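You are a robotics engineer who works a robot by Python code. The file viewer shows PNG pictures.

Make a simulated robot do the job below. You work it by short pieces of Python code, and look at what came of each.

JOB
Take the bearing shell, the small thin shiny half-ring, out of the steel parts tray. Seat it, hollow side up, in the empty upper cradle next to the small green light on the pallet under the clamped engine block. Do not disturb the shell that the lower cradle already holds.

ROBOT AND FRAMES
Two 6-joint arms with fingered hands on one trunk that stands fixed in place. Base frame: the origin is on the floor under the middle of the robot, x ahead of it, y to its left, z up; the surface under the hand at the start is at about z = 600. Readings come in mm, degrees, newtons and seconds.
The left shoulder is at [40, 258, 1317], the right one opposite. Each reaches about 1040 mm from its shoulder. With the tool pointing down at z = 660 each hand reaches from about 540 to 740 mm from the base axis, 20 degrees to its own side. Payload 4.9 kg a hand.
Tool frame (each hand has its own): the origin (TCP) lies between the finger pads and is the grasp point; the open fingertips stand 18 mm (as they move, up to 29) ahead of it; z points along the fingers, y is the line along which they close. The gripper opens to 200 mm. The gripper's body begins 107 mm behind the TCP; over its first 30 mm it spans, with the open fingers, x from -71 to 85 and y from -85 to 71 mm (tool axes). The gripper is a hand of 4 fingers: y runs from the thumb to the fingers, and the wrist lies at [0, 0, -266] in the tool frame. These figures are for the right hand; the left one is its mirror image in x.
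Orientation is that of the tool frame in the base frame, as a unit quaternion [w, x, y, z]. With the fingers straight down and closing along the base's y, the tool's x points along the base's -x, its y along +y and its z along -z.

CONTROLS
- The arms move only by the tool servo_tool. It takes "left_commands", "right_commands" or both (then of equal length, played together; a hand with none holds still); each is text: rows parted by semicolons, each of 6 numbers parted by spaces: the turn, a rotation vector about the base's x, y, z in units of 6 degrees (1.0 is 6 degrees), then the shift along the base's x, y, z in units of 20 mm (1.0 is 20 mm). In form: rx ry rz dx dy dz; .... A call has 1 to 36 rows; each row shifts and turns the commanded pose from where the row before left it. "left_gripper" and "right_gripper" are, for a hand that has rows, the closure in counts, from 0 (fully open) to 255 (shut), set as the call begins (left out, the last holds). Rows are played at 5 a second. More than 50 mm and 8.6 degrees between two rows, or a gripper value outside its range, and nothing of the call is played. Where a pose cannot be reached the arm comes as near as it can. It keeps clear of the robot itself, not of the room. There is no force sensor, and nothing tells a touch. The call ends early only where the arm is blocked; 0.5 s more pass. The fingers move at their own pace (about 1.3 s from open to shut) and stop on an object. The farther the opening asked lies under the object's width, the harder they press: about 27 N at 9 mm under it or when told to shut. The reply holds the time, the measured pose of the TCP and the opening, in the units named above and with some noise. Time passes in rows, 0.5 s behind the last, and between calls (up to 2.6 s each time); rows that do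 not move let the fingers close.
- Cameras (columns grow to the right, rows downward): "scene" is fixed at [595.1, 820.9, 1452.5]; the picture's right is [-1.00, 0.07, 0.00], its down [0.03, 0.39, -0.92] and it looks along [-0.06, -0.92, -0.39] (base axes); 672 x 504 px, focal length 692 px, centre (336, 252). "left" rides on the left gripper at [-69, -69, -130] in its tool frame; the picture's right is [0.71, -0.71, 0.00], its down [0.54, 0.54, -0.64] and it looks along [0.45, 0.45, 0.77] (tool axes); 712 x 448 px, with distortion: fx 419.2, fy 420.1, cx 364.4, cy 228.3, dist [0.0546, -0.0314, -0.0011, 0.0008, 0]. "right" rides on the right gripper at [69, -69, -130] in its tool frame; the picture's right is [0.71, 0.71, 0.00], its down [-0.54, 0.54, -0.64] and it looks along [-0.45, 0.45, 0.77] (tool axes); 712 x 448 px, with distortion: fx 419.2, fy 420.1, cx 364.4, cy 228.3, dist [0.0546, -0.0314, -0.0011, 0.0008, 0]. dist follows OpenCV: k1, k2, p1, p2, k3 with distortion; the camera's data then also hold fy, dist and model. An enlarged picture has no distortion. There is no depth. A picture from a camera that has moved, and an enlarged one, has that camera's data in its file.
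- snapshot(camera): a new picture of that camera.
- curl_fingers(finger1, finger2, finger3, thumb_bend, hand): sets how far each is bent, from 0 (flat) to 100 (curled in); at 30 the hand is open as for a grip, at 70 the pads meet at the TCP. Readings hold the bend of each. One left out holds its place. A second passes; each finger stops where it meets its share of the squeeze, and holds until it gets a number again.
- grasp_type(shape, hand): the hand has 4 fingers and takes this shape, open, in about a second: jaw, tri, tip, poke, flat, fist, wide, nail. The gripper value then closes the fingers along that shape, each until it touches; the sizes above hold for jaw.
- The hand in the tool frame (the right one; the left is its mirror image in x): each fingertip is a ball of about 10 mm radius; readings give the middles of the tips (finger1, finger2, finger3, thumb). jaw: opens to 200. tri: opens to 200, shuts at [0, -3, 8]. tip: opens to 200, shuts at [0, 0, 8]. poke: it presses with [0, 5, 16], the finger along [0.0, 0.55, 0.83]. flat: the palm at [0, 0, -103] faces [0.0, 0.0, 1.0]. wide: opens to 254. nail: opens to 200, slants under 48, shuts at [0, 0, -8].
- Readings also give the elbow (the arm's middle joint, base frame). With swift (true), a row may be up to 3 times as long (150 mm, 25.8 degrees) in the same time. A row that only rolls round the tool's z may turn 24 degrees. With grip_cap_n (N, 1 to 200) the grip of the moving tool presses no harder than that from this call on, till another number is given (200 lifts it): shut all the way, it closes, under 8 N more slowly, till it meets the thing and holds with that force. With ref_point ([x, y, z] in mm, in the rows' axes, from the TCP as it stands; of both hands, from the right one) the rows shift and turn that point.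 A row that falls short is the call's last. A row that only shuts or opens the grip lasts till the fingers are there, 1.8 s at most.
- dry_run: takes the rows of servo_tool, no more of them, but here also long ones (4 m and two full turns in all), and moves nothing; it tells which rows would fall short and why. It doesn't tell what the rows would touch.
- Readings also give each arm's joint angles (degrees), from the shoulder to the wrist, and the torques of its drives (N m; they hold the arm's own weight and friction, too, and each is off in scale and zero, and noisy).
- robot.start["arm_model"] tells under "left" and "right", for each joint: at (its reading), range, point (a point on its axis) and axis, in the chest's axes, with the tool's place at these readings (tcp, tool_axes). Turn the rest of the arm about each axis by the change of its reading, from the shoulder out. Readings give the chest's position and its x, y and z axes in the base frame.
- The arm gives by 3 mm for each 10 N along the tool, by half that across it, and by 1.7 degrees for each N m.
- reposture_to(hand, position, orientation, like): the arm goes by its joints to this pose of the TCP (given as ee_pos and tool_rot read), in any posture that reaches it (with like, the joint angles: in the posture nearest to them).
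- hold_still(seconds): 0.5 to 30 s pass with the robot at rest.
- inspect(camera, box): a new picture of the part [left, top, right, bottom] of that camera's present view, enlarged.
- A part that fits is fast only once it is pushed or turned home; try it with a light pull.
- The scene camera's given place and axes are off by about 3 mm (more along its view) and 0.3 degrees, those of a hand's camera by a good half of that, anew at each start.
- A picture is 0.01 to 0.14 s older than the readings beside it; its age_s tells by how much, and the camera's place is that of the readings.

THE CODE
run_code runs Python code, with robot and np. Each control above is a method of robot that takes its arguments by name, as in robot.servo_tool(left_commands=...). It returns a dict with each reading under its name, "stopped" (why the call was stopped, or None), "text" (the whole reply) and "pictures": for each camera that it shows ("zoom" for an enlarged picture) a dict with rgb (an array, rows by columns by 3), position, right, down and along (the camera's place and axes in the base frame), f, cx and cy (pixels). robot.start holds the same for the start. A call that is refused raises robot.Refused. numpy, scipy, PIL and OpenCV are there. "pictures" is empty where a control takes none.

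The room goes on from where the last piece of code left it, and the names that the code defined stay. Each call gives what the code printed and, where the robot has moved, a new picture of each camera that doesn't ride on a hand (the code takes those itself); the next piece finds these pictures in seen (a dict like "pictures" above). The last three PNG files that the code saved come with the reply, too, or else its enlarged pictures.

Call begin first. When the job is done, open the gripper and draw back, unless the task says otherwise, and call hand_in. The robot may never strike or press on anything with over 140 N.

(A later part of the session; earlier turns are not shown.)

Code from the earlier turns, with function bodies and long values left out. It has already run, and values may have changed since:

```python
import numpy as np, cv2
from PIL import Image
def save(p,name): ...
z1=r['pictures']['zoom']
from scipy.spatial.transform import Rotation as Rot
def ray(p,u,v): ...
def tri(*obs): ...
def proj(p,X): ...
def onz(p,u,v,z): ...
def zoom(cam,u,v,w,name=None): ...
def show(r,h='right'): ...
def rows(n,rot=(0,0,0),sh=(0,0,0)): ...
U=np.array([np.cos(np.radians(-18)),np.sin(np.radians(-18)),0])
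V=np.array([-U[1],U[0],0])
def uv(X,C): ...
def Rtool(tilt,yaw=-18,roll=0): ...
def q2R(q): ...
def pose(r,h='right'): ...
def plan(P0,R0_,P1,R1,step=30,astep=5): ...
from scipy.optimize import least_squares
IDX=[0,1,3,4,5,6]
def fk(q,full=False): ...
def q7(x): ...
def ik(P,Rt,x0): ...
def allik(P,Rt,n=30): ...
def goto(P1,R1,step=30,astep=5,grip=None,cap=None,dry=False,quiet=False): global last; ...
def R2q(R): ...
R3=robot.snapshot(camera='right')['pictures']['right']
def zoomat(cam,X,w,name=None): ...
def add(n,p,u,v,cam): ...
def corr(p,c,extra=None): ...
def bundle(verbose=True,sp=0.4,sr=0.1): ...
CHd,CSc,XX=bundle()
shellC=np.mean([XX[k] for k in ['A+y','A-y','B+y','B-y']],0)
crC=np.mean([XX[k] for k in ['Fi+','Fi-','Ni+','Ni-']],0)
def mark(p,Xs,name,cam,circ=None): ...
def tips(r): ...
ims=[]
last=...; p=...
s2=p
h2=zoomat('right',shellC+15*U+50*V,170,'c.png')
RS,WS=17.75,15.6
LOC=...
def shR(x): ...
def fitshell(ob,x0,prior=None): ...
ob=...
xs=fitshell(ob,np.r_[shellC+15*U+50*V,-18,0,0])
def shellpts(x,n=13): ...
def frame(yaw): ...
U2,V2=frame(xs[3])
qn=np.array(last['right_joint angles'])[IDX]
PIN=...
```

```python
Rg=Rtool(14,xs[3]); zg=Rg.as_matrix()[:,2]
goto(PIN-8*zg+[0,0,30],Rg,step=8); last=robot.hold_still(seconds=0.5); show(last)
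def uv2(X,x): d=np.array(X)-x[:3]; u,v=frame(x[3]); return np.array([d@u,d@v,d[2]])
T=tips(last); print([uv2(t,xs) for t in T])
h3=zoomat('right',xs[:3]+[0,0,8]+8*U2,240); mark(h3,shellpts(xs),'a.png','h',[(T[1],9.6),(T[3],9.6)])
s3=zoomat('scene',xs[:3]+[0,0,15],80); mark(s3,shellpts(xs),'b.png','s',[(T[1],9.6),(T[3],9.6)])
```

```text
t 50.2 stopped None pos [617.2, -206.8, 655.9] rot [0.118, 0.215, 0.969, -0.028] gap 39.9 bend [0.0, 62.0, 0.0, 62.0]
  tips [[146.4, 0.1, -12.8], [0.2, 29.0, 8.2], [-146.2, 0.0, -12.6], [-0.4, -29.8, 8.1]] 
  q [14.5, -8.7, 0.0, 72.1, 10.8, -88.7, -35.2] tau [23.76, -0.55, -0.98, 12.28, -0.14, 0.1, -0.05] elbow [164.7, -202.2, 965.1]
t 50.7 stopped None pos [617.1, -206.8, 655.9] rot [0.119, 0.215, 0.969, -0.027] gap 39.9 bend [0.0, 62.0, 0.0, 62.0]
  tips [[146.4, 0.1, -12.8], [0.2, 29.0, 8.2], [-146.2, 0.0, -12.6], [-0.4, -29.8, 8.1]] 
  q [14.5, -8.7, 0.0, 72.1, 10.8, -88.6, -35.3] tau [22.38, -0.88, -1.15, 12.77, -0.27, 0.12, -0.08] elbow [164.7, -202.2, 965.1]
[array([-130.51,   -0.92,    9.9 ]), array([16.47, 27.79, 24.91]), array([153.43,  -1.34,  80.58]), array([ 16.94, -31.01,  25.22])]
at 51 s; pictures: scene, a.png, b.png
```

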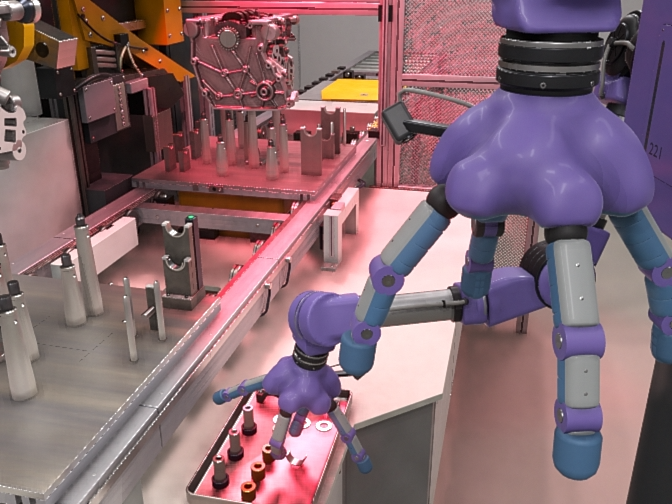

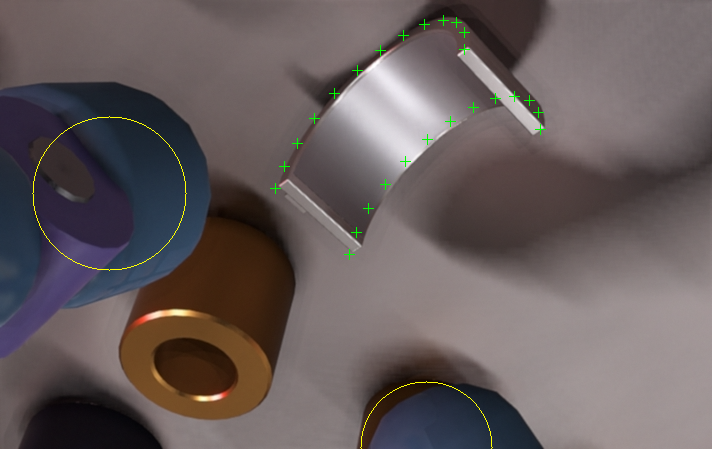

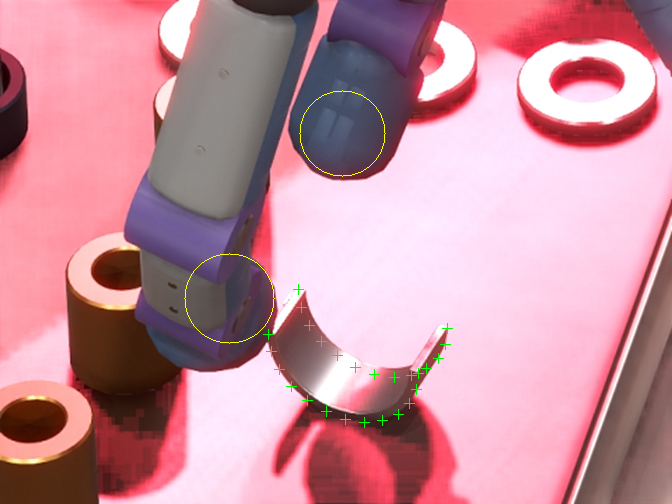

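```python
TILT=16.5
Rg=Rtool(TILT,xs[3]); zg=Rg.as_matrix()[:,2]
PIN=xs[:3]+15.6*U2+0.4*V2+[0,0,-4.5]
def rep(x):
    T=tips(last); print('  tips rel',uv2(T[1],x),uv2(T[3],x),'tcp',last['right_ee_pos'],'tau',last['right_joint torques'],'gap',last['right_finger_gap'],last['right_fingertips'][1],last['right_fingertips'][3],last['stopped'])
goto(PIN-8*zg+[0,0,12],Rg,step=5,grip=213,cap=6,quiet=True); rep(xs)
goto(PIN-8*zg+[0,0,4],Rg,step=3,quiet=True); last=robot.hold_still(seconds=0.5); rep(xs)
T=tips(last)
h4=zoomat('right',xs[:3]+[0,0,-3]+8*U2,200); mark(h4,shellpts(xs),'a.png','h',[(T[1],9.6),(T[3],9.6)])
s4=zoomat('scene',xs[:3]+[0,0,0]+10*U2,70); mark(s4,shellpts(xs),'b.png','s',[(T[1],9.6),(T[3],9.6)])
```

```text
tips rel [16.28 24.99 18.23] [ 16.48 -23.3   16.64] tcp [618.0, -204.3, 648.2] tau [21.97, -1.12, -0.7, 12.78, -0.25, -0.01, -0.04] gap 31.7 [0.1, 23.5, 7.4] [0.1, -24.8, 8.7] None
  tips rel [15.71 26.37  9.62] [ 15.74 -25.73   8.68] tcp [616.8, -205.3, 639.8] tau [22.92, -2.17, -0.7, 12.47, -0.32, 0.03, -0.01] gap 32.6 [0.1, 26.3, 7.6] [0.3, -25.8, 8.3] None
at 54 s; pictures: scene, a.png, b.png
```

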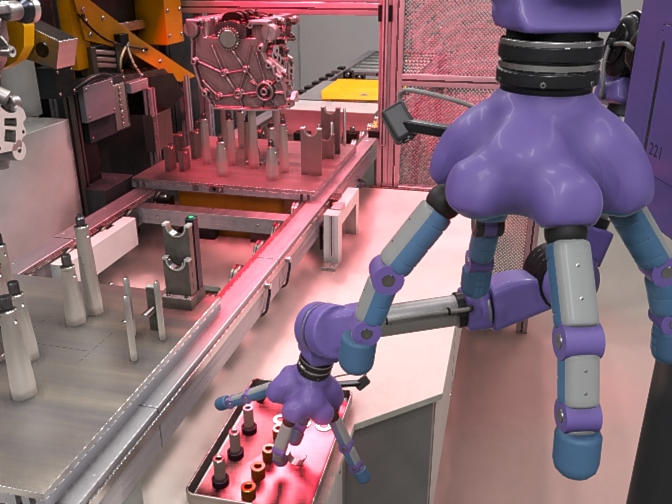

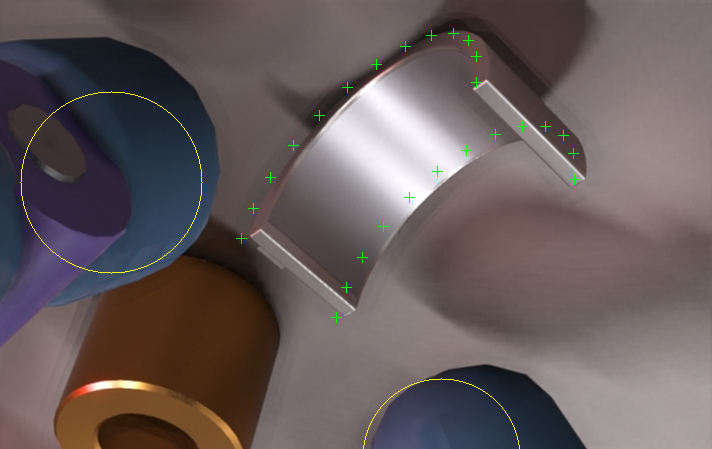

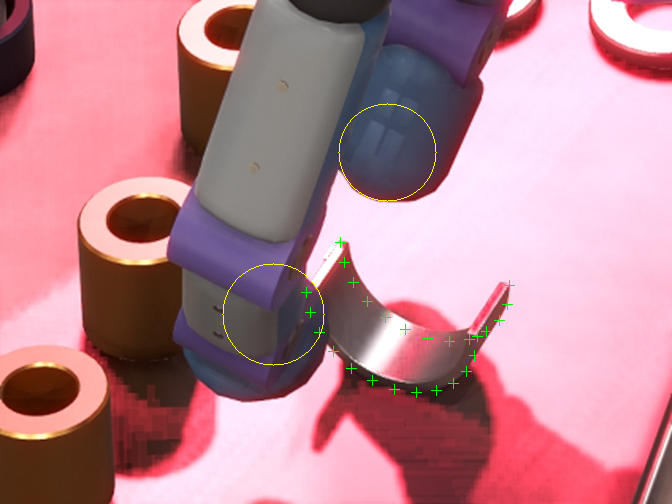

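```python
show(last)
P,Rr=pose(last); print((Rr*Rg.inv()).as_rotvec(degrees=True))
goto(PIN-8*zg+[0,0,4],Rg,step=3,dry=True)
goto(PIN-8*zg+[0,0,4],Rg,step=10,dry=True)
goto(PIN-8*zg+[0,0,0],Rtool(15,xs[3]),step=3,dry=True)
```

```text
t 54.1 stopped None pos [616.8, -205.3, 639.8] rot [0.136, 0.214, 0.967, -0.028] gap 32.6 bend [0.0, 63.0, 0.0, 63.0]
  tips [[143.1, 0.5, -12.0], [0.1, 26.3, 7.6], [-146.2, 0.5, -13.1], [0.3, -25.8, 8.3]] 
  q [13.4, -8.9, 0.0, 70.6, 7.4, -83.1, -36.4] tau [22.92, -2.17, -0.7, 12.47, -0.32, 0.03, -0.01] elbow [157.7, -200.7, 961.8]
[0.44 0.39 0.03]
every row is in reach
right fingertips at the last pose, as now bent (base frame): [[489.0, -146.0, 598.0], [629.0, -183.0, 621.0], [740.0, -263.0, 683.0], [607.0, -230.0, 621.0]]
right hand would fall short: row 1 (row 1: the arm would meet the robot's body; short by 10.0 mm and 1.0 degrees; no clear posture reaches the last pose from here; it does with the tool turned by [6.0, 14.0, 0.0] degrees about the base axes)
right fingertips at the last pose, as now bent (base frame): [[489.0, -146.0, 598.0], [629.0, -183.0, 621.0], [740.0, -262.0, 682.0], [607.0, -230.0, 621.0]]
every row is in reach
right fingertips at the last pose, as now bent (base frame): [[489.0, -146.0, 598.0], [629.0, -183.0, 617.0], [741.0, -263.0, 675.0], [607.0, -230.0, 617.0]]
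at 54 s; pictures: scene
```

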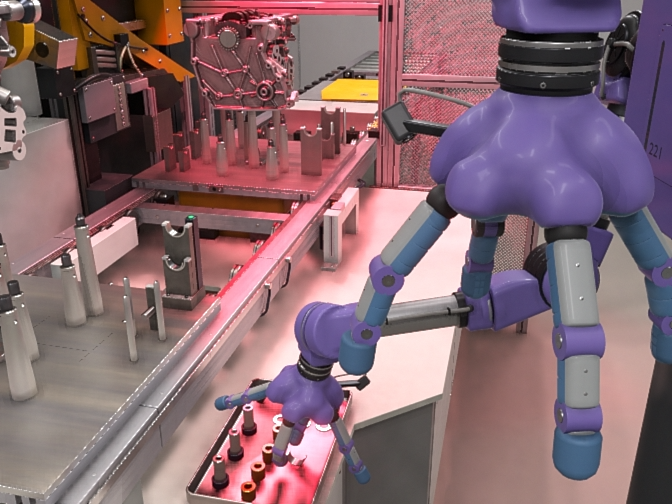

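```python
TILT=15.3
Rc=Rtool(TILT); zc=Rc.as_matrix()[:,2]
for dz in [-12,20,50]:
    x,e=ik(crC+15.6*U+[0,0,dz]-8*zc,Rc,[66,15,30,35,-98,-55]); print(x,e)
Rg=Rtool(TILT,xs[3],0.8); zg=Rg.as_matrix()[:,2]
PIN=xs[:3]+15.2*U2+0.4*V2+[0,0,-4.5]
goto(PIN-8*zg+[0,0,5],Rg,step=2,dry=True)
goto(PIN-8*zg+[0,0,5],Rg,step=2,quiet=True); last=robot.hold_still(seconds=0.5); rep(xs); show(last)
T=tips(last)
h4=zoomat('right',xs[:3]+[0,0,-3]+8*U2,200); mark(h4,shellpts(xs),'a.png','h',[(T[1],9.6),(T[3],9.6)])
s4=zoomat('scene',xs[:3]+[0,0,0]+10*U2,70); mark(s4,shellpts(xs),'b.png','s',[(T[1],9.6),(T[3],9.6)])
```

```text
[ 68.5   15.73  27.11  34.28 -97.26 -56.43] 8.81834449879898e-13
[  69.47   15.91   29.92   36.37 -102.29  -54.17] 5.010525876715515e-12
[  71.07   16.     31.29   37.93 -106.31  -52.36] 7.078025986856134e-13
every row is in reach
right fingertips at the last pose, as now bent (base frame): [[488.0, -146.0, 602.0], [629.0, -182.0, 622.0], [740.0, -264.0, 681.0], [607.0, -230.0, 622.0]]
  tips rel [14.99 27.94 -0.46] [ 14.94 -24.15  -1.67] tcp [616.8, -203.6, 629.6] tau [22.33, -1.3, -1.28, 12.7, -0.21, 0.07, -0.09] gap 32.6 [0.1, 26.3, 7.6] [0.3, -25.8, 8.3] None
t 55.8 stopped None pos [616.8, -203.6, 629.6] rot [0.134, 0.215, 0.967, -0.025] gap 32.6 bend [0.0, 63.0, 0.0, 63.0]
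  tips [[143.1, 0.5, -12.0], [0.1, 26.3, 7.6], [-146.2, 0.5, -13.1], [0.3, -25.8, 8.3]] 
  q [13.9, -8.5, 0.0, 68.9, 7.7, -81.7, -36.7] tau [22.33, -1.3, -1.28, 12.7, -0.21, 0.07, -0.09] elbow [159.4, -204.2, 966.5]
at 56 s; pictures: scene, a.png, b.png
```

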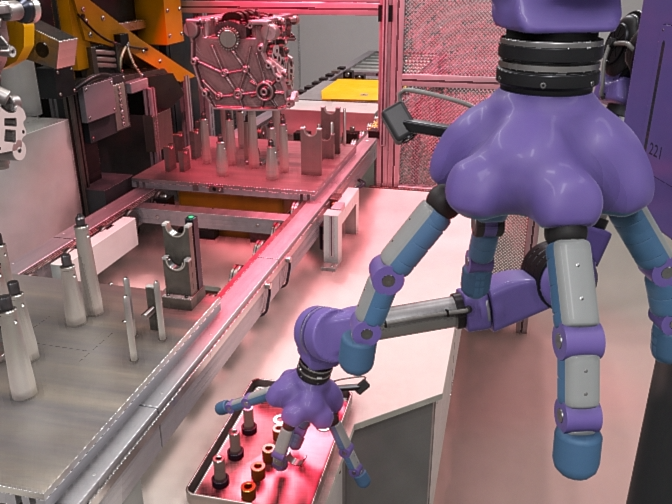

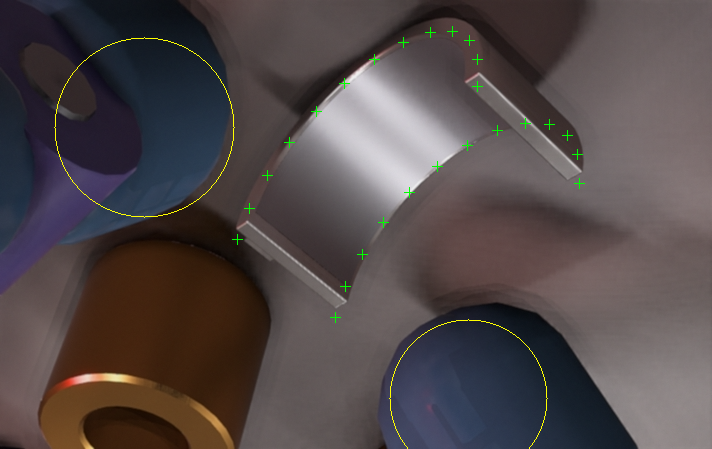

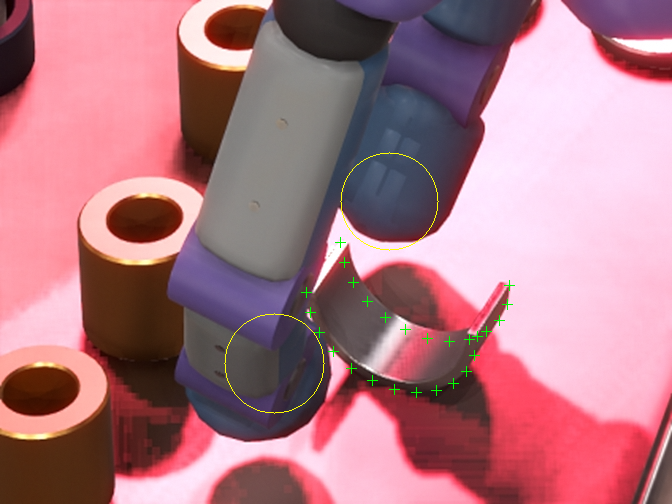

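```python
def nudge(d,rot=(0,0,0),n=1,grip=None,cap=None,wait=0):
    global last
    kw={}
    if grip is not None: kw['right_gripper']=grip
    if cap is not None: kw['grip_cap_n']=cap
    c=rows(n,rot,d)+''.join([';0 0 0 0 0 0']*wait)
    last=robot.servo_tool(right_commands=c,**kw)
    return last
box=None
def track(ref,cur,rect):
    a=cv2.cvtColor(ref['rgb'],cv2.COLOR_RGB2GRAY);b=cv2.cvtColor(cur['rgb'],cv2.COLOR_RGB2GRAY)
    x0,y0,x1,y1=rect; m=cv2.matchTemplate(b,a[y0:y1,x0:x1],cv2.TM_CCOEFF_NORMED); _,s,_,l=cv2.minMaxLoc(m)
    return (l[0]-x0,l[1]-y0,round(s,2))
def rezoom(cam,p,full):
    k=p['f']/full; 
    cx,cy=(336,252) if cam=='scene' else (364.4,228.3)
    H,W=p['rgb'].shape[:2]
    l=cx-p['cx']/k;t=cy-p['cy']/k
    return [int(round(l)),int(round(t)),int(round(l+W/k)),int(round(t+H/k))]
bs=rezoom('scene',s4,692); print(bs)
sref=robot.inspect(camera='scene',box=bs)['pictures']['zoom']
for k in range(5):
    nudge(np.array([0,0,-1.0])-(0.2*V2),wait=1); rep(xs)
    sc=robot.inspect(camera='scene',box=bs)['pictures']['zoom']
    print('   finger',track(sref,sc,(180,250,290,445)),'thumb',track(sref,sc,(380,90,490,245)))
T=tips(last)
h4=zoomat('right',xs[:3]+[0,0,-3]+8*U2,200); mark(h4,shellpts(xs),'a.png','h',[(T[1],9.6),(T[3],9.6)])
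mark(sc,shellpts(xs),'b.png','s',[(T[1],9.6),(T[3],9.6)])
```

```text
[254, 425, 324, 478]
  tips rel [14.36 26.21 -2.16] [ 14.31 -25.88  -3.37] tcp [615.5, -204.9, 627.9] tau [22.59, -1.6, -0.92, 13.36, -0.41, 0.14, -0.11] gap 32.6 [0.1, 26.3, 7.6] [0.3, -25.8, 8.3] None
   finger (7, 5, 0.94) thumb (7, 4, 1.0)
  tips rel [12.82 26.93 -3.06] [ 12.77 -25.16  -4.27] tcp [614.4, -203.6, 627.0] tau [23.08, -1.66, -1.15, 12.65, -0.38, 0.16, -0.17] gap 32.6 [0.1, 26.3, 7.6] [0.3, -25.8, 8.3] None
   finger (8, 10, 0.77) thumb (7, 10, 0.98)
  tips rel [14.15 25.24 -4.46] [ 14.11 -26.86  -5.67] tcp [614.9, -205.7, 625.6] tau [23.04, -0.92, -0.74, 12.18, -0.27, 0.19, -0.06] gap 32.6 [0.1, 26.3, 7.6] [0.3, -25.8, 8.3] None
   finger (8, 11, 0.7) thumb (8, 10, 0.97)
  tips rel [15.2  24.4  -4.96] [ 15.16 -27.69  -6.17] tcp [615.5, -206.9, 625.1] tau [22.87, -1.16, -1.28, 12.4, -0.44, 0.13, 0.04] gap 32.6 [0.1, 26.3, 7.6] [0.3, -25.8, 8.3] None
   finger (8, 15, 0.64) thumb (7, 15, 0.96)
  tips rel [14.56 25.31 -4.36] [ 14.51 -26.78  -5.57] tcp [615.3, -205.8, 625.7] tau [23.02, -1.51, -1.13, 12.56, -0.34, 0.0, -0.04] gap 32.6 [0.1, 26.3, 7.6] [0.3, -25.8, 8.3] None
   finger (7, 18, 0.6) thumb (6, 18, 0.95)
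at 58 s; pictures: scene, a.png, b.png
```

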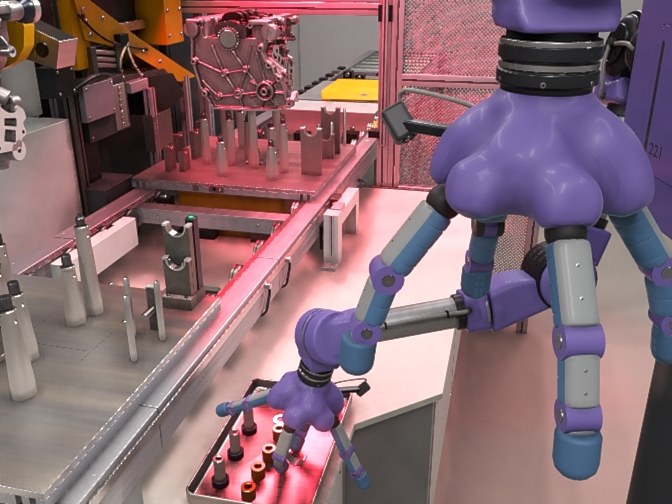

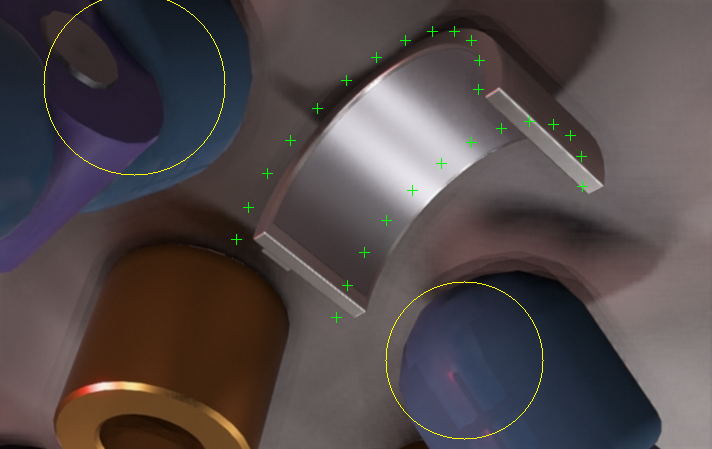

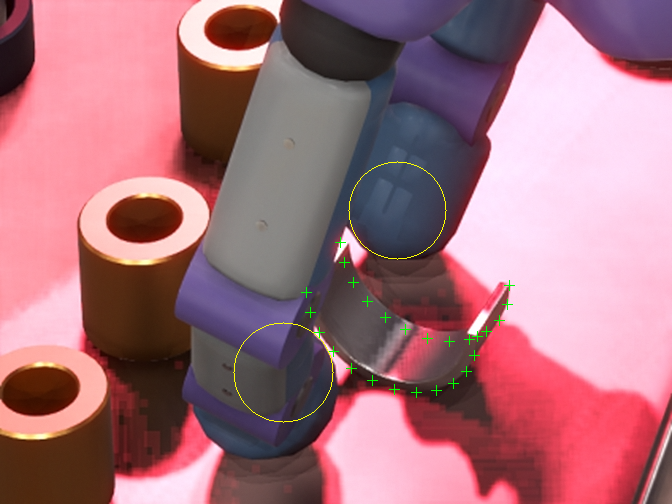

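```python
a40=np.radians(40); s_=np.sqrt(.5)
CAMT=dict(position=np.array([68.8,-68.8,-130.2]),right=np.array([s_,s_,0]),down=np.array([-s_*np.cos(a40),s_*np.cos(a40),-np.sin(a40)]),along=np.array([-s_*np.sin(a40),s_*np.sin(a40),np.cos(a40)]))
def intool(p):
    q=dict(p); q.update(CAMT); return q
def fit_tool(p,ob,Rprior=None,w=3,X0=(15,0,0),loc=None,R0=None):
    loc=loc or LOC
    q=intool(p); R0=R0 if R0 is not None else Rprior
    def f(x):
        Rm=Rot.from_rotvec(np.radians(x[3:6]))*R0
        r=[(proj(q,x[:3]+Rm.apply(loc[n]))-(u,v))/1.0 for n,u,v in ob]
        if Rprior is not None: r.append(x[3:6]*w)
        return np.concatenate(r)
    s=least_squares(f,np.r_[X0,0,0,0]); x=s.x
    print('C tool',x[:3],'drot',x[3:],'rms',np.sqrt(np.mean(s.fun**2)).round(2),'sd',np.sqrt(np.diag(np.linalg.inv(s.jac.T@s.jac))))
    return x[:3],Rot.from_rotvec(np.radians(x[3:6]))*R0
ob=[('A-y',500,88),('A+y',603,184),('B-y',254,238),('B+y',355,317),('A-yi',486,96),('A+yi',590,193),('B-yi',264,231),('B+yi',365,310)]
P,Rr=pose(last)
Ct,Rt_=fit_tool(h4,ob,Rr.inv()*shR(xs))
for i in (1,3): print('tip in shell frame',Rt_.inv().apply(np.array(last['right_fingertips'][i])-Ct))
```

```text
C tool [13.15  0.13 -2.09] drot [ 0.13 -0.02  0.18] rms 0.9 sd [0.17 0.22 0.41 0.25 0.22 0.15]
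tip in shell frame [15.1  26.29 -5.47]
tip in shell frame [ 15.23 -25.8   -6.92]
at 58 s; pictures: none, as the robot has not moved
```

```python
nudge(0.7*U2,wait=1); rep(xs)
nudge([0,0,0],grip=255,cap=6,wait=8); rep(xs)
last=robot.hold_still(seconds=0.7); rep(xs)
def hz(name=None,box=(270,105,470,231)):
    p=robot.inspect(camera='right',box=list(box))['pictures']['zoom']
    if name: save(p,name)
    return p
print(rezoom('right',h4,419.2))
HB=(290,110,500,242)
h5=hz('a.png',HB)
sc=robot.inspect(camera='scene',box=bs)['pictures']['zoom']; save(sc,'b.png')
```

```text
tips rel [15.41 25.51 -4.66] [ 15.46 -26.58  -5.86] tcp [616.2, -206.0, 625.4] tau [22.41, -1.12, -0.5, 11.88, -0.18, 0.11, -0.06] gap 32.6 [0.1, 26.3, 7.6] [0.3, -25.8, 8.3] None
  tips rel [16.01 15.54 -4.75] [ 14.63 -16.56  -5.02] tcp [616.0, -206.1, 625.3] tau [21.88, -1.41, -1.26, 12.23, -0.29, 0.06, -0.04] gap 11.6 [-0.6, 16.5, 7.7] [0.7, -15.6, 7.3] None
  tips rel [16.01 15.54 -4.75] [ 14.63 -16.56  -5.02] tcp [616.0, -206.1, 625.3] tau [22.51, -1.61, -1.12, 12.04, -0.24, 0.1, -0.07] gap 11.6 [-0.6, 16.5, 7.7] [0.7, -15.6, 7.3] None
[272, 128, 472, 254]
at 62 s; pictures: scene, a.png, b.png
```

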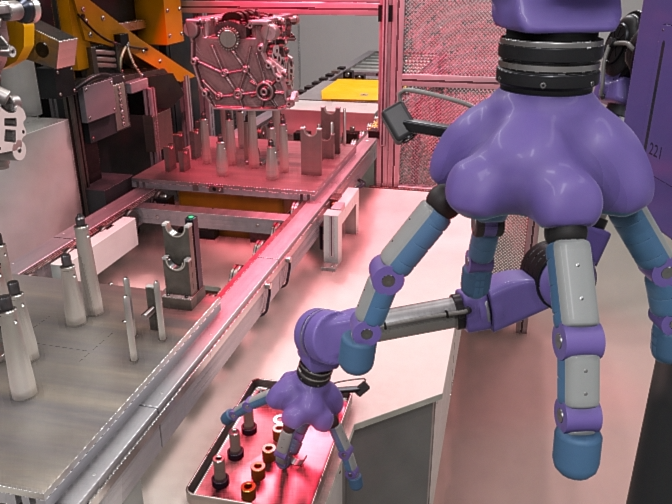

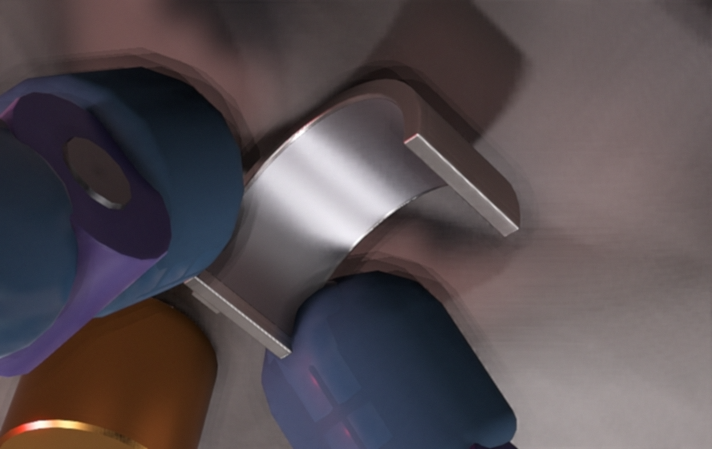

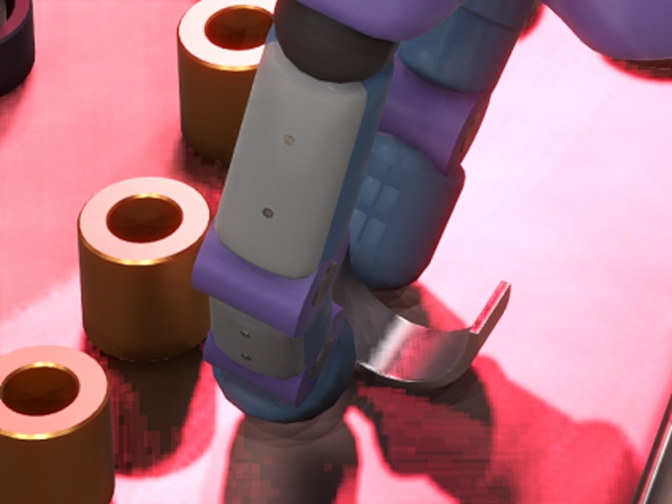

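```python
show(last); T=tips(last); print(T)
p=robot.inspect(camera='scene',box=[195,360,385,503])['pictures']['zoom']; save(p,'a.png')
ob=[('A-y',418,133),('A+y',519,228),('B+y',281,358),('A-yi',405,141),('A+yi',506,236),('B+yi',291,351)]
P,Rr=pose(last)
Ct,Rt_=fit_tool(h5,ob,Rr.inv()*shR(xs),w=0.3)
for i in (1,3): print('tip in shell frame',Rt_.inv().apply(np.array(last['right_fingertips'][i])-Ct))
```

```text
t 61.9 stopped None pos [616.0, -206.1, 625.3] rot [0.134, 0.215, 0.967, -0.025] gap 11.6 bend [16.0, 68.0, 16.0, 67.0]
  tips [[131.2, 0.1, -0.4], [-0.6, 16.5, 7.7], [-131.2, -0.7, -2.0], [0.7, -15.6, 7.3]] 
  q [14.0, -8.3, 0.0, 67.9, 7.5, -80.8, -36.9] tau [22.51, -1.61, -1.12, 12.04, -0.24, 0.1, -0.07] elbow [162.1, -201.6, 968.2]
[[ 501.59 -152.29  590.27]
 [ 625.41 -192.21  618.2 ]
 [ 729.56 -260.2   662.63]
 [ 610.61 -220.73  617.94]]
C tool [14.35 -0.67 -2.66] drot [-0.85 -0.02 -0.13] rms 0.79 sd [0.29 0.42 0.74 0.57 0.39 0.24]
tip in shell frame [17.3  17.04 -5.99]
tip in shell frame [ 15.72 -15.05  -5.92]
at 62 s; pictures: a.png
```

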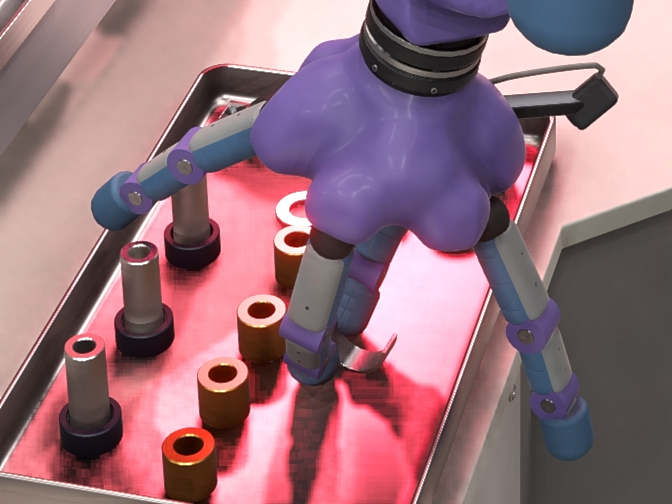

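```python
nudge([0,0,12],n=6,wait=2); rep(xs); show(last)
h6=hz('a.png',HB)
sc=robot.inspect(camera='scene',box=bs)['pictures']['zoom']; save(sc,'b.png')
print(track(h5,h6,(390,100,540,250)))
```

```text
tips rel [15.26 14.08  6.85] [ 13.87 -18.02   6.58] tcp [614.7, -207.1, 636.9] tau [23.29, -1.74, -0.88, 12.75, -0.32, 0.07, -0.01] gap 11.6 [-0.6, 16.5, 7.7] [0.7, -15.6, 7.3] None
t 63.6 stopped None pos [614.7, -207.1, 636.9] rot [0.134, 0.215, 0.967, -0.025] gap 11.6 bend [16.0, 68.0, 16.0, 67.0]
  tips [[131.2, 0.1, -0.4], [-0.6, 16.5, 7.7], [-131.2, -0.7, -2.0], [0.7, -15.6, 7.3]] 
  q [13.5, -8.5, 0.0, 70.3, 8.4, -83.0, -36.6] tau [23.29, -1.74, -0.88, 12.75, -0.32, 0.07, -0.01] elbow [159.7, -204.4, 966.6]
(10, -51, 0.55)
at 64 s; pictures: scene, a.png, b.png
```

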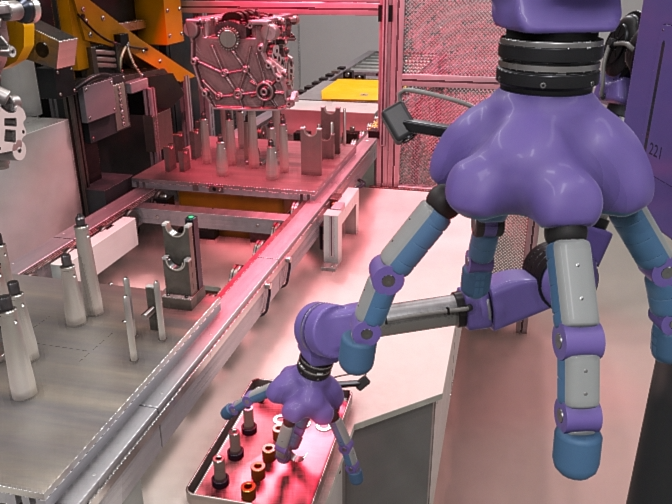

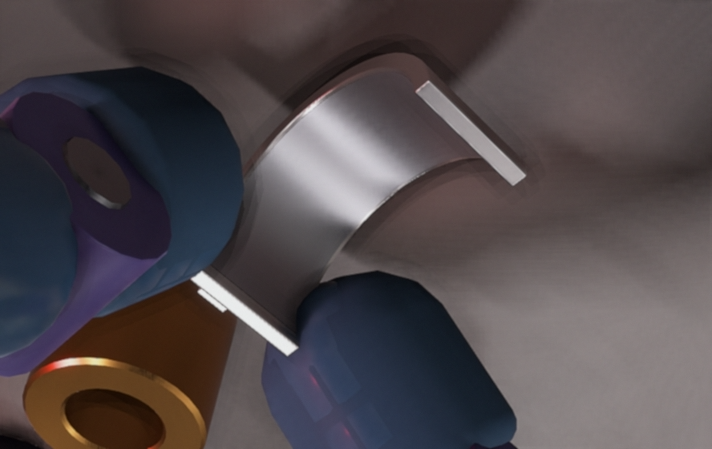

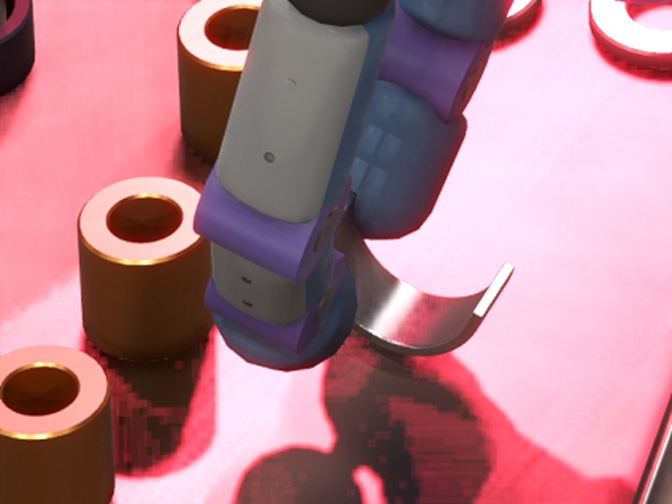

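```python
ob=[('A-y',429,81),('A+y',525,176),('B+y',287,356),('A-yi',416,91),('A+yi',512,185),('B+yi',298,347)]
P,Rr=pose(last)
Ct,Rt_=fit_tool(h6,ob,Rr.inv()*shR(xs),w=0.1)
def world_shell(Ct,Rt_):
    P,Rr=pose(last); C=P+Rr.apply(Ct); e=(Rr*Rt_).as_euler('ZXY',degrees=True); print('shell world',C,'yaw,roll,pitch',e); return np.r_[C,e]
world_shell(Ct,Rt_)
for i in (1,3): print('tip in shell frame',Rt_.inv().apply(np.array(last['right_fingertips'][i])-Ct))
h7=hz(None,HB); print(track(h6,h7,(405,70,535,195)))
last=robot.hold_still(seconds=1.0)
h7=hz('a.png',HB); print(track(h6,h7,(405,70,535,195)))
```

```text
C tool [15.61 -0.1   1.98] drot [ -1.41 -14.22   0.15] rms 0.9 sd [0.27 0.41 0.78 0.86 0.57 0.29]
shell world [ 601.55 -201.01  630.78] yaw,roll,pitch [-24.72   1.18 -14.31]
tip in shell frame [16.37 16.5  -5.53]
tip in shell frame [ 15.   -15.59  -4.77]
(0, 0, 1.0)
(0, 0, 1.0)
at 65 s; pictures: scene, a.png
```

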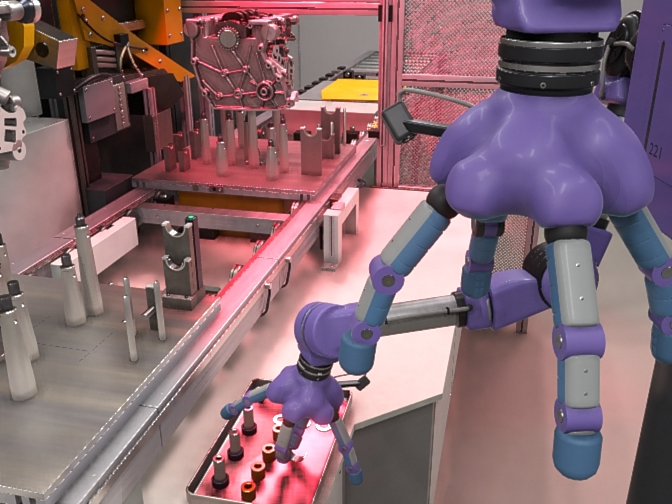

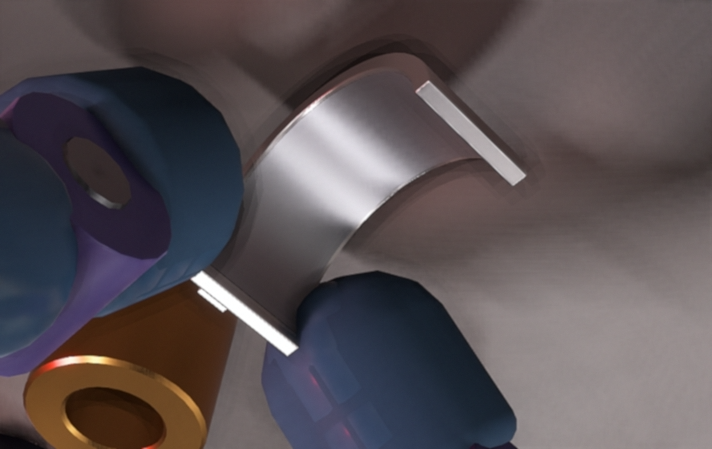

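```python
nudge([0,0,-12],n=8,wait=2); rep(xs)
h8=hz('a.png',HB); print('vs level',track(h5,h8,(400,125,525,240)))
nudge([0,0,0],grip=255,cap=12,wait=5); rep(xs); show(last)
h9=hz('b.png',HB); print('vs level',track(h5,h9,(400,125,525,240)))
nudge([0,0,12],n=10,wait=2); rep(xs)
h10=hz('c.png',HB); print('vs level',track(h5,h10,(400,125,525,240)))
```

```text
tips rel [16.27 14.84 -6.88] [ 15.19 -17.07  -6.02] tcp [616.3, -206.8, 624.3] tau [22.54, -2.46, -1.47, 13.14, -0.24, -0.01, -0.1] gap 12.4 [0.0, 16.3, 8.7] [0.7, -15.6, 7.3] None
vs level (6, 6, 0.91)
  tips rel [16.06 14.24 -7.18] [ 14.96 -16.97  -6.01] tcp [616.1, -206.6, 624.3] tau [22.58, -1.14, -1.03, 11.9, -0.27, 0.02, -0.11] gap 11.0 [0.0, 15.6, 9.0] [0.7, -15.6, 7.3] None
t 68.0 stopped None pos [616.1, -206.6, 624.3] rot [0.134, 0.214, 0.967, -0.025] gap 11.0 bend [24.0, 68.0, 23.0, 67.0]
  tips [[118.8, -0.9, 4.0], [0.0, 15.6, 9.0], [-119.9, 0.7, 5.4], [0.7, -15.6, 7.3]] 
  q [14.0, -8.4, 0.0, 68.0, 7.5, -80.8, -36.9] tau [22.58, -1.14, -1.03, 11.9, -0.27, 0.02, -0.11] elbow [160.3, -202.1, 964.7]
vs level (3, 5, 0.96)
  tips rel [15.51 14.4   5.42] [ 15.76 -17.01   6.35] tcp [615.6, -206.3, 636.9] tau [22.8, -1.37, -1.42, 12.64, -0.32, 0.14, -0.07] gap 10.9 [0.0, 15.7, 9.0] [-0.6, -15.7, 7.9] None
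vs level (14, -40, 0.66)
at 71 s; pictures: scene, a.png, b.png, c.png
```

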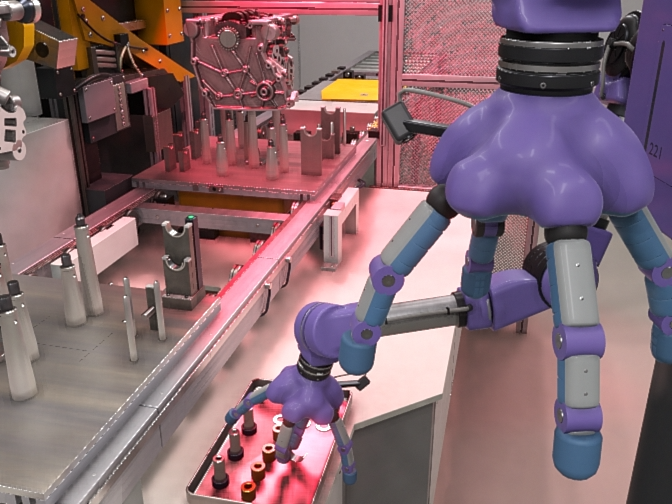

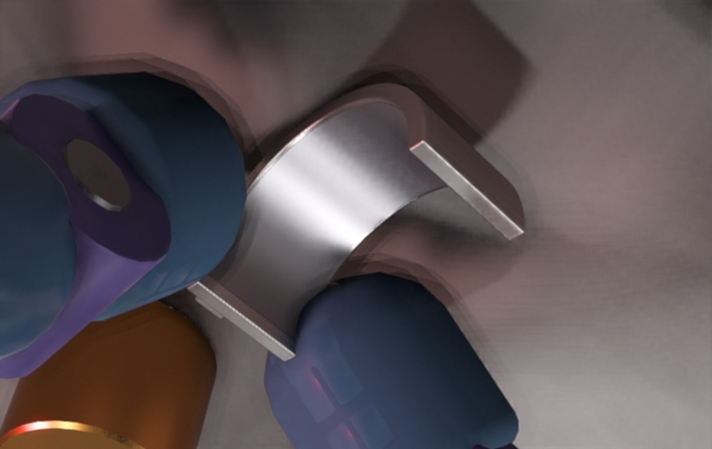

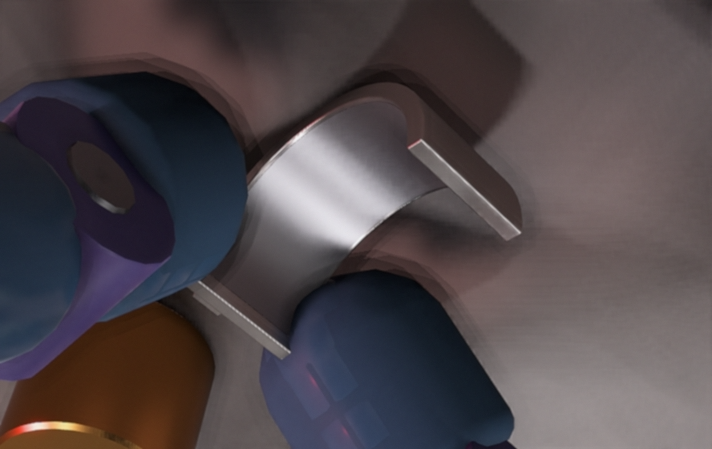

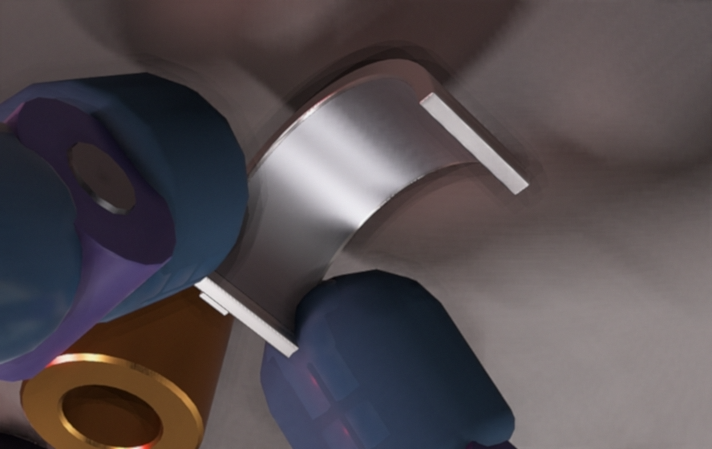

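```python
P,Rr=pose(last)
Rw=Rtool(17,-24,5)
goto(P+[0,0,36]-3*V2,Rw,step=4,astep=1,dry=True)
goto(P+[0,0,36]-3*V2,Rw,step=4,astep=1)
h=hz(None,HB); print(track(h10,h,(415,85,535,200)))
goto([585,-280,730],Rtool(17,-20,0),step=8,astep=1,dry=True)
goto([585,-280,730],Rtool(17,-20,0),step=8,astep=1)
h=hz('a.png',HB); print(track(h10,h,(415,85,535,200)))
```

```text
every row is in reach
right fingertips at the last pose, as now bent (base frame): [[513.0, -161.0, 635.0], [624.0, -195.0, 665.0], [720.0, -259.0, 702.0], [611.0, -223.0, 664.0]]
t 73.0 stopped None pos [614.3, -210.3, 672.7] rot [0.152, 0.212, 0.965, 0.011] gap 11.7 bend [24.0, 68.0, 24.0, 67.0]
  tips [[118.8, -0.9, 4.0], [0.7, 15.2, 7.7], [-118.7, 0.5, 4.6], [0.2, -15.5, 8.9]] 
  q [10.3, -7.2, 0.0, 79.6, 15.1, -86.5, -38.2] tau [22.3, -0.27, -0.76, 12.6, -0.16, 0.19, -0.02] elbow [138.6, -209.7, 958.8]
(-9, -13, 0.73)
every row is in reach
right fingertips at the last pose, as now bent (base frame): [[480.0, -241.0, 692.0], [593.0, -265.0, 722.0], [695.0, -318.0, 760.0], [583.0, -295.0, 722.0]]
t 75.9 stopped None pos [587.0, -280.7, 730.4] rot [0.145, 0.173, 0.974, -0.023] gap 12.4 bend [24.0, 68.0, 24.0, 67.0]
  tips [[118.8, -0.9, 4.0], [0.0, 15.8, 8.5], [-118.7, 0.5, 4.6], [-0.3, -15.1, 7.6]] 
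  q [6.6, -0.6, 0.0, 93.0, 24.9, -100.6, -38.9] tau [19.6, 2.18, -0.84, 13.48, -0.26, 0.01, -0.03] elbow [113.6, -251.7, 948.6]
(1, -4, 0.67)
at 76 s; pictures: scene, a.png
```

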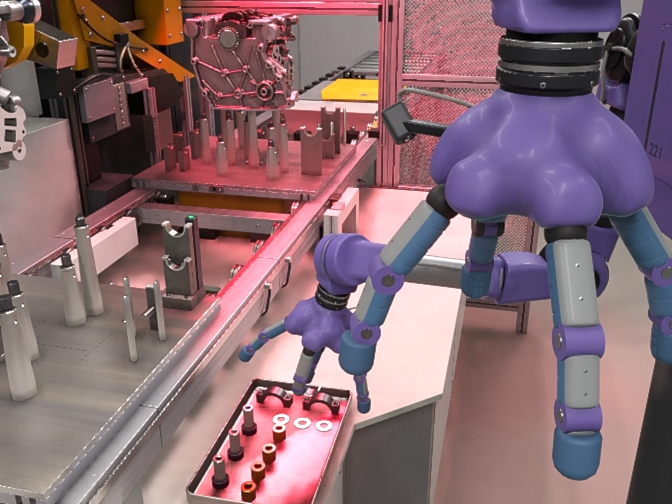

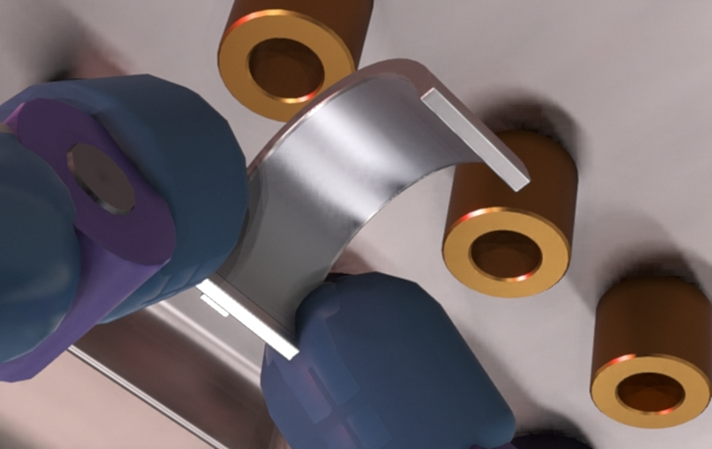

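```python
RC=Rtool(16,-18)
for W in ([580,-385,900],[660,-420,1045]):
    goto(W,RC,step=14,dry=True); goto(W,RC,step=14)
    h=hz('a.png',HB); print(track(h10,h,(415,85,535,200)))
R5=robot.snapshot(camera='right')['pictures']['right']; save(R5,'b.png')
```

```text
every row is in reach
right fingertips at the last pose, as now bent (base frame): [[471.0, -350.0, 863.0], [586.0, -370.0, 892.0], [689.0, -419.0, 928.0], [576.0, -399.0, 892.0]]
t 79.4 stopped None pos [577.9, -383.3, 899.6] rot [0.138, 0.153, 0.978, -0.022] gap 12.4 bend [24.0, 68.0, 24.0, 67.0]
  tips [[118.8, -0.9, 4.0], [0.0, 15.8, 8.5], [-118.7, 0.5, 4.6], [-0.3, -15.1, 7.6]] 
  q [12.8, 21.7, 0.0, 108.0, 65.8, -132.1, -19.0] tau [21.33, 10.58, -0.56, 10.68, -0.16, -0.11, 0.08] elbow [147.8, -397.5, 985.8]
(-230, 171, 0.68)
every row is in reach
right fingertips at the last pose, as now bent (base frame): [[553.0, -385.0, 1009.0], [668.0, -406.0, 1038.0], [771.0, -456.0, 1073.0], [658.0, -435.0, 1038.0]]
t 82.4 stopped None pos [660.4, -420.3, 1046.1] rot [0.137, 0.157, 0.978, -0.021] gap 12.1 bend [24.0, 68.0, 24.0, 67.0]
  tips [[118.8, -0.9, 4.0], [0.0, 15.8, 8.5], [-118.7, 0.5, 4.6], [-0.3, -15.1, 7.6]] 
  q [36.8, 22.2, 0.0, 95.1, 86.5, -158.1, -3.9] tau [27.85, 10.13, -0.91, 10.04, -0.21, -0.05, -0.09] elbow [276.0, -398.6, 1058.8]
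(-230, 170, 0.68)
at 82 s; pictures: scene, a.png, b.png
```

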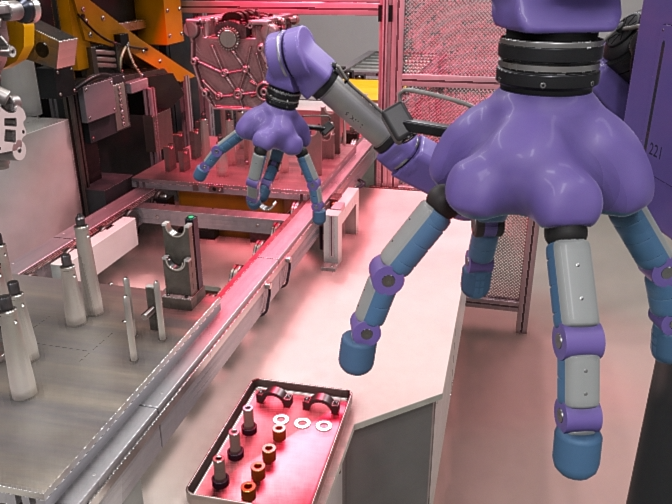

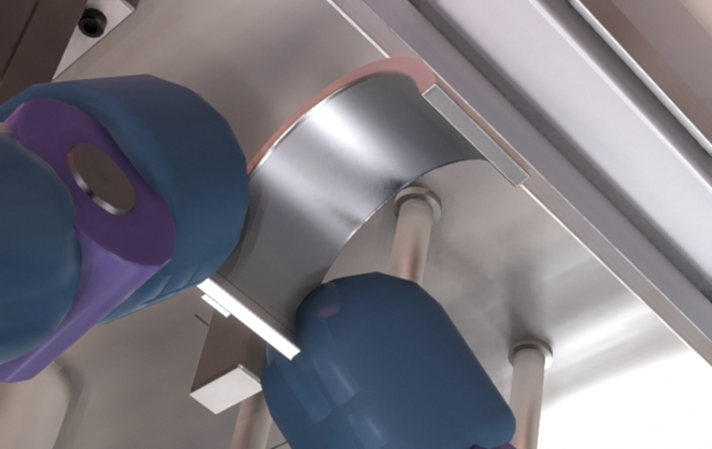

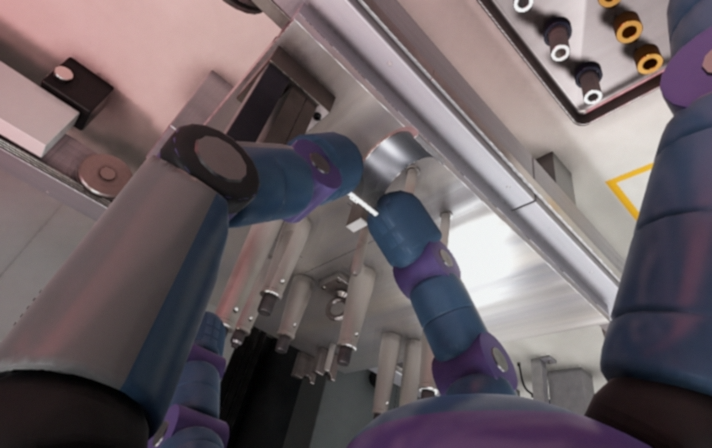

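```python
zc=RC.as_matrix()[:,2]
HOV=crC+15.0*U+[0,0,45]-8*zc
goto(crC-40*U+[0,0,60]-8*zc,RC,step=12,dry=True); goto(crC-40*U+[0,0,60]-8*zc,RC,step=12)
goto(HOV,RC,step=6,dry=True); goto(HOV,RC,step=6); last=robot.hold_still(seconds=0.5)
CRP=[XX[k] for k in ['Fo+','Fi+','Fi-','Fo-','Ni+','No+','No-','Ni-','light']]
h11=hz(None,HB)
h12=zoomat('right',crC+[0,0,15],250); mark(h12,CRP,'a.png','h'); save(h11,'b.png')
BS=[140,178,220,238+0]
s12=robot.inspect(camera='scene',box=[132,180,228,252])['pictures']['zoom']; mark(s12,CRP,'c.png','s')
```

```text
every row is in reach
right fingertips at the last pose, as now bent (base frame): [[679.0, -428.0, 1006.0], [794.0, -448.0, 1035.0], [897.0, -498.0, 1071.0], [784.0, -477.0, 1035.0]]
t 85.3 stopped None pos [786.4, -462.1, 1044.2] rot [0.138, 0.15, 0.979, -0.023] gap 12.0 bend [26.0, 68.0, 26.0, 67.0]
  tips [[114.5, 0.0, 5.5], [0.1, 15.0, 7.5], [-116.0, -0.5, 6.0], [-0.3, -15.1, 7.6]] 
  q [56.2, 17.5, 0.0, 60.2, 53.1, -126.3, -38.3] tau [35.12, 8.04, -0.74, 11.85, -0.28, 0.14, -0.04] elbow [354.2, -367.9, 1147.1]
every row is in reach
right fingertips at the last pose, as now bent (base frame): [[735.0, -445.0, 990.0], [845.0, -466.0, 1019.0], [946.0, -515.0, 1053.0], [836.0, -494.0, 1019.0]]
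t 87.7 stopped None pos [837.6, -479.2, 1027.0] rot [0.138, 0.154, 0.978, -0.023] gap 12.0 bend [24.0, 68.0, 25.0, 67.0]
  tips [[117.9, -0.7, 4.5], [0.1, 15.0, 7.5], [-117.8, -0.1, 4.8], [0.0, -16.9, 7.6]] 
  q [68.8, 15.9, 0.0, 34.6, 38.4, -106.8, -51.6] tau [38.04, 6.0, -0.6, 13.06, -0.07, 0.12, -0.02] elbow [386.3, -361.9, 1218.1]
at 88 s; pictures: scene, a.png, b.png, c.png
```

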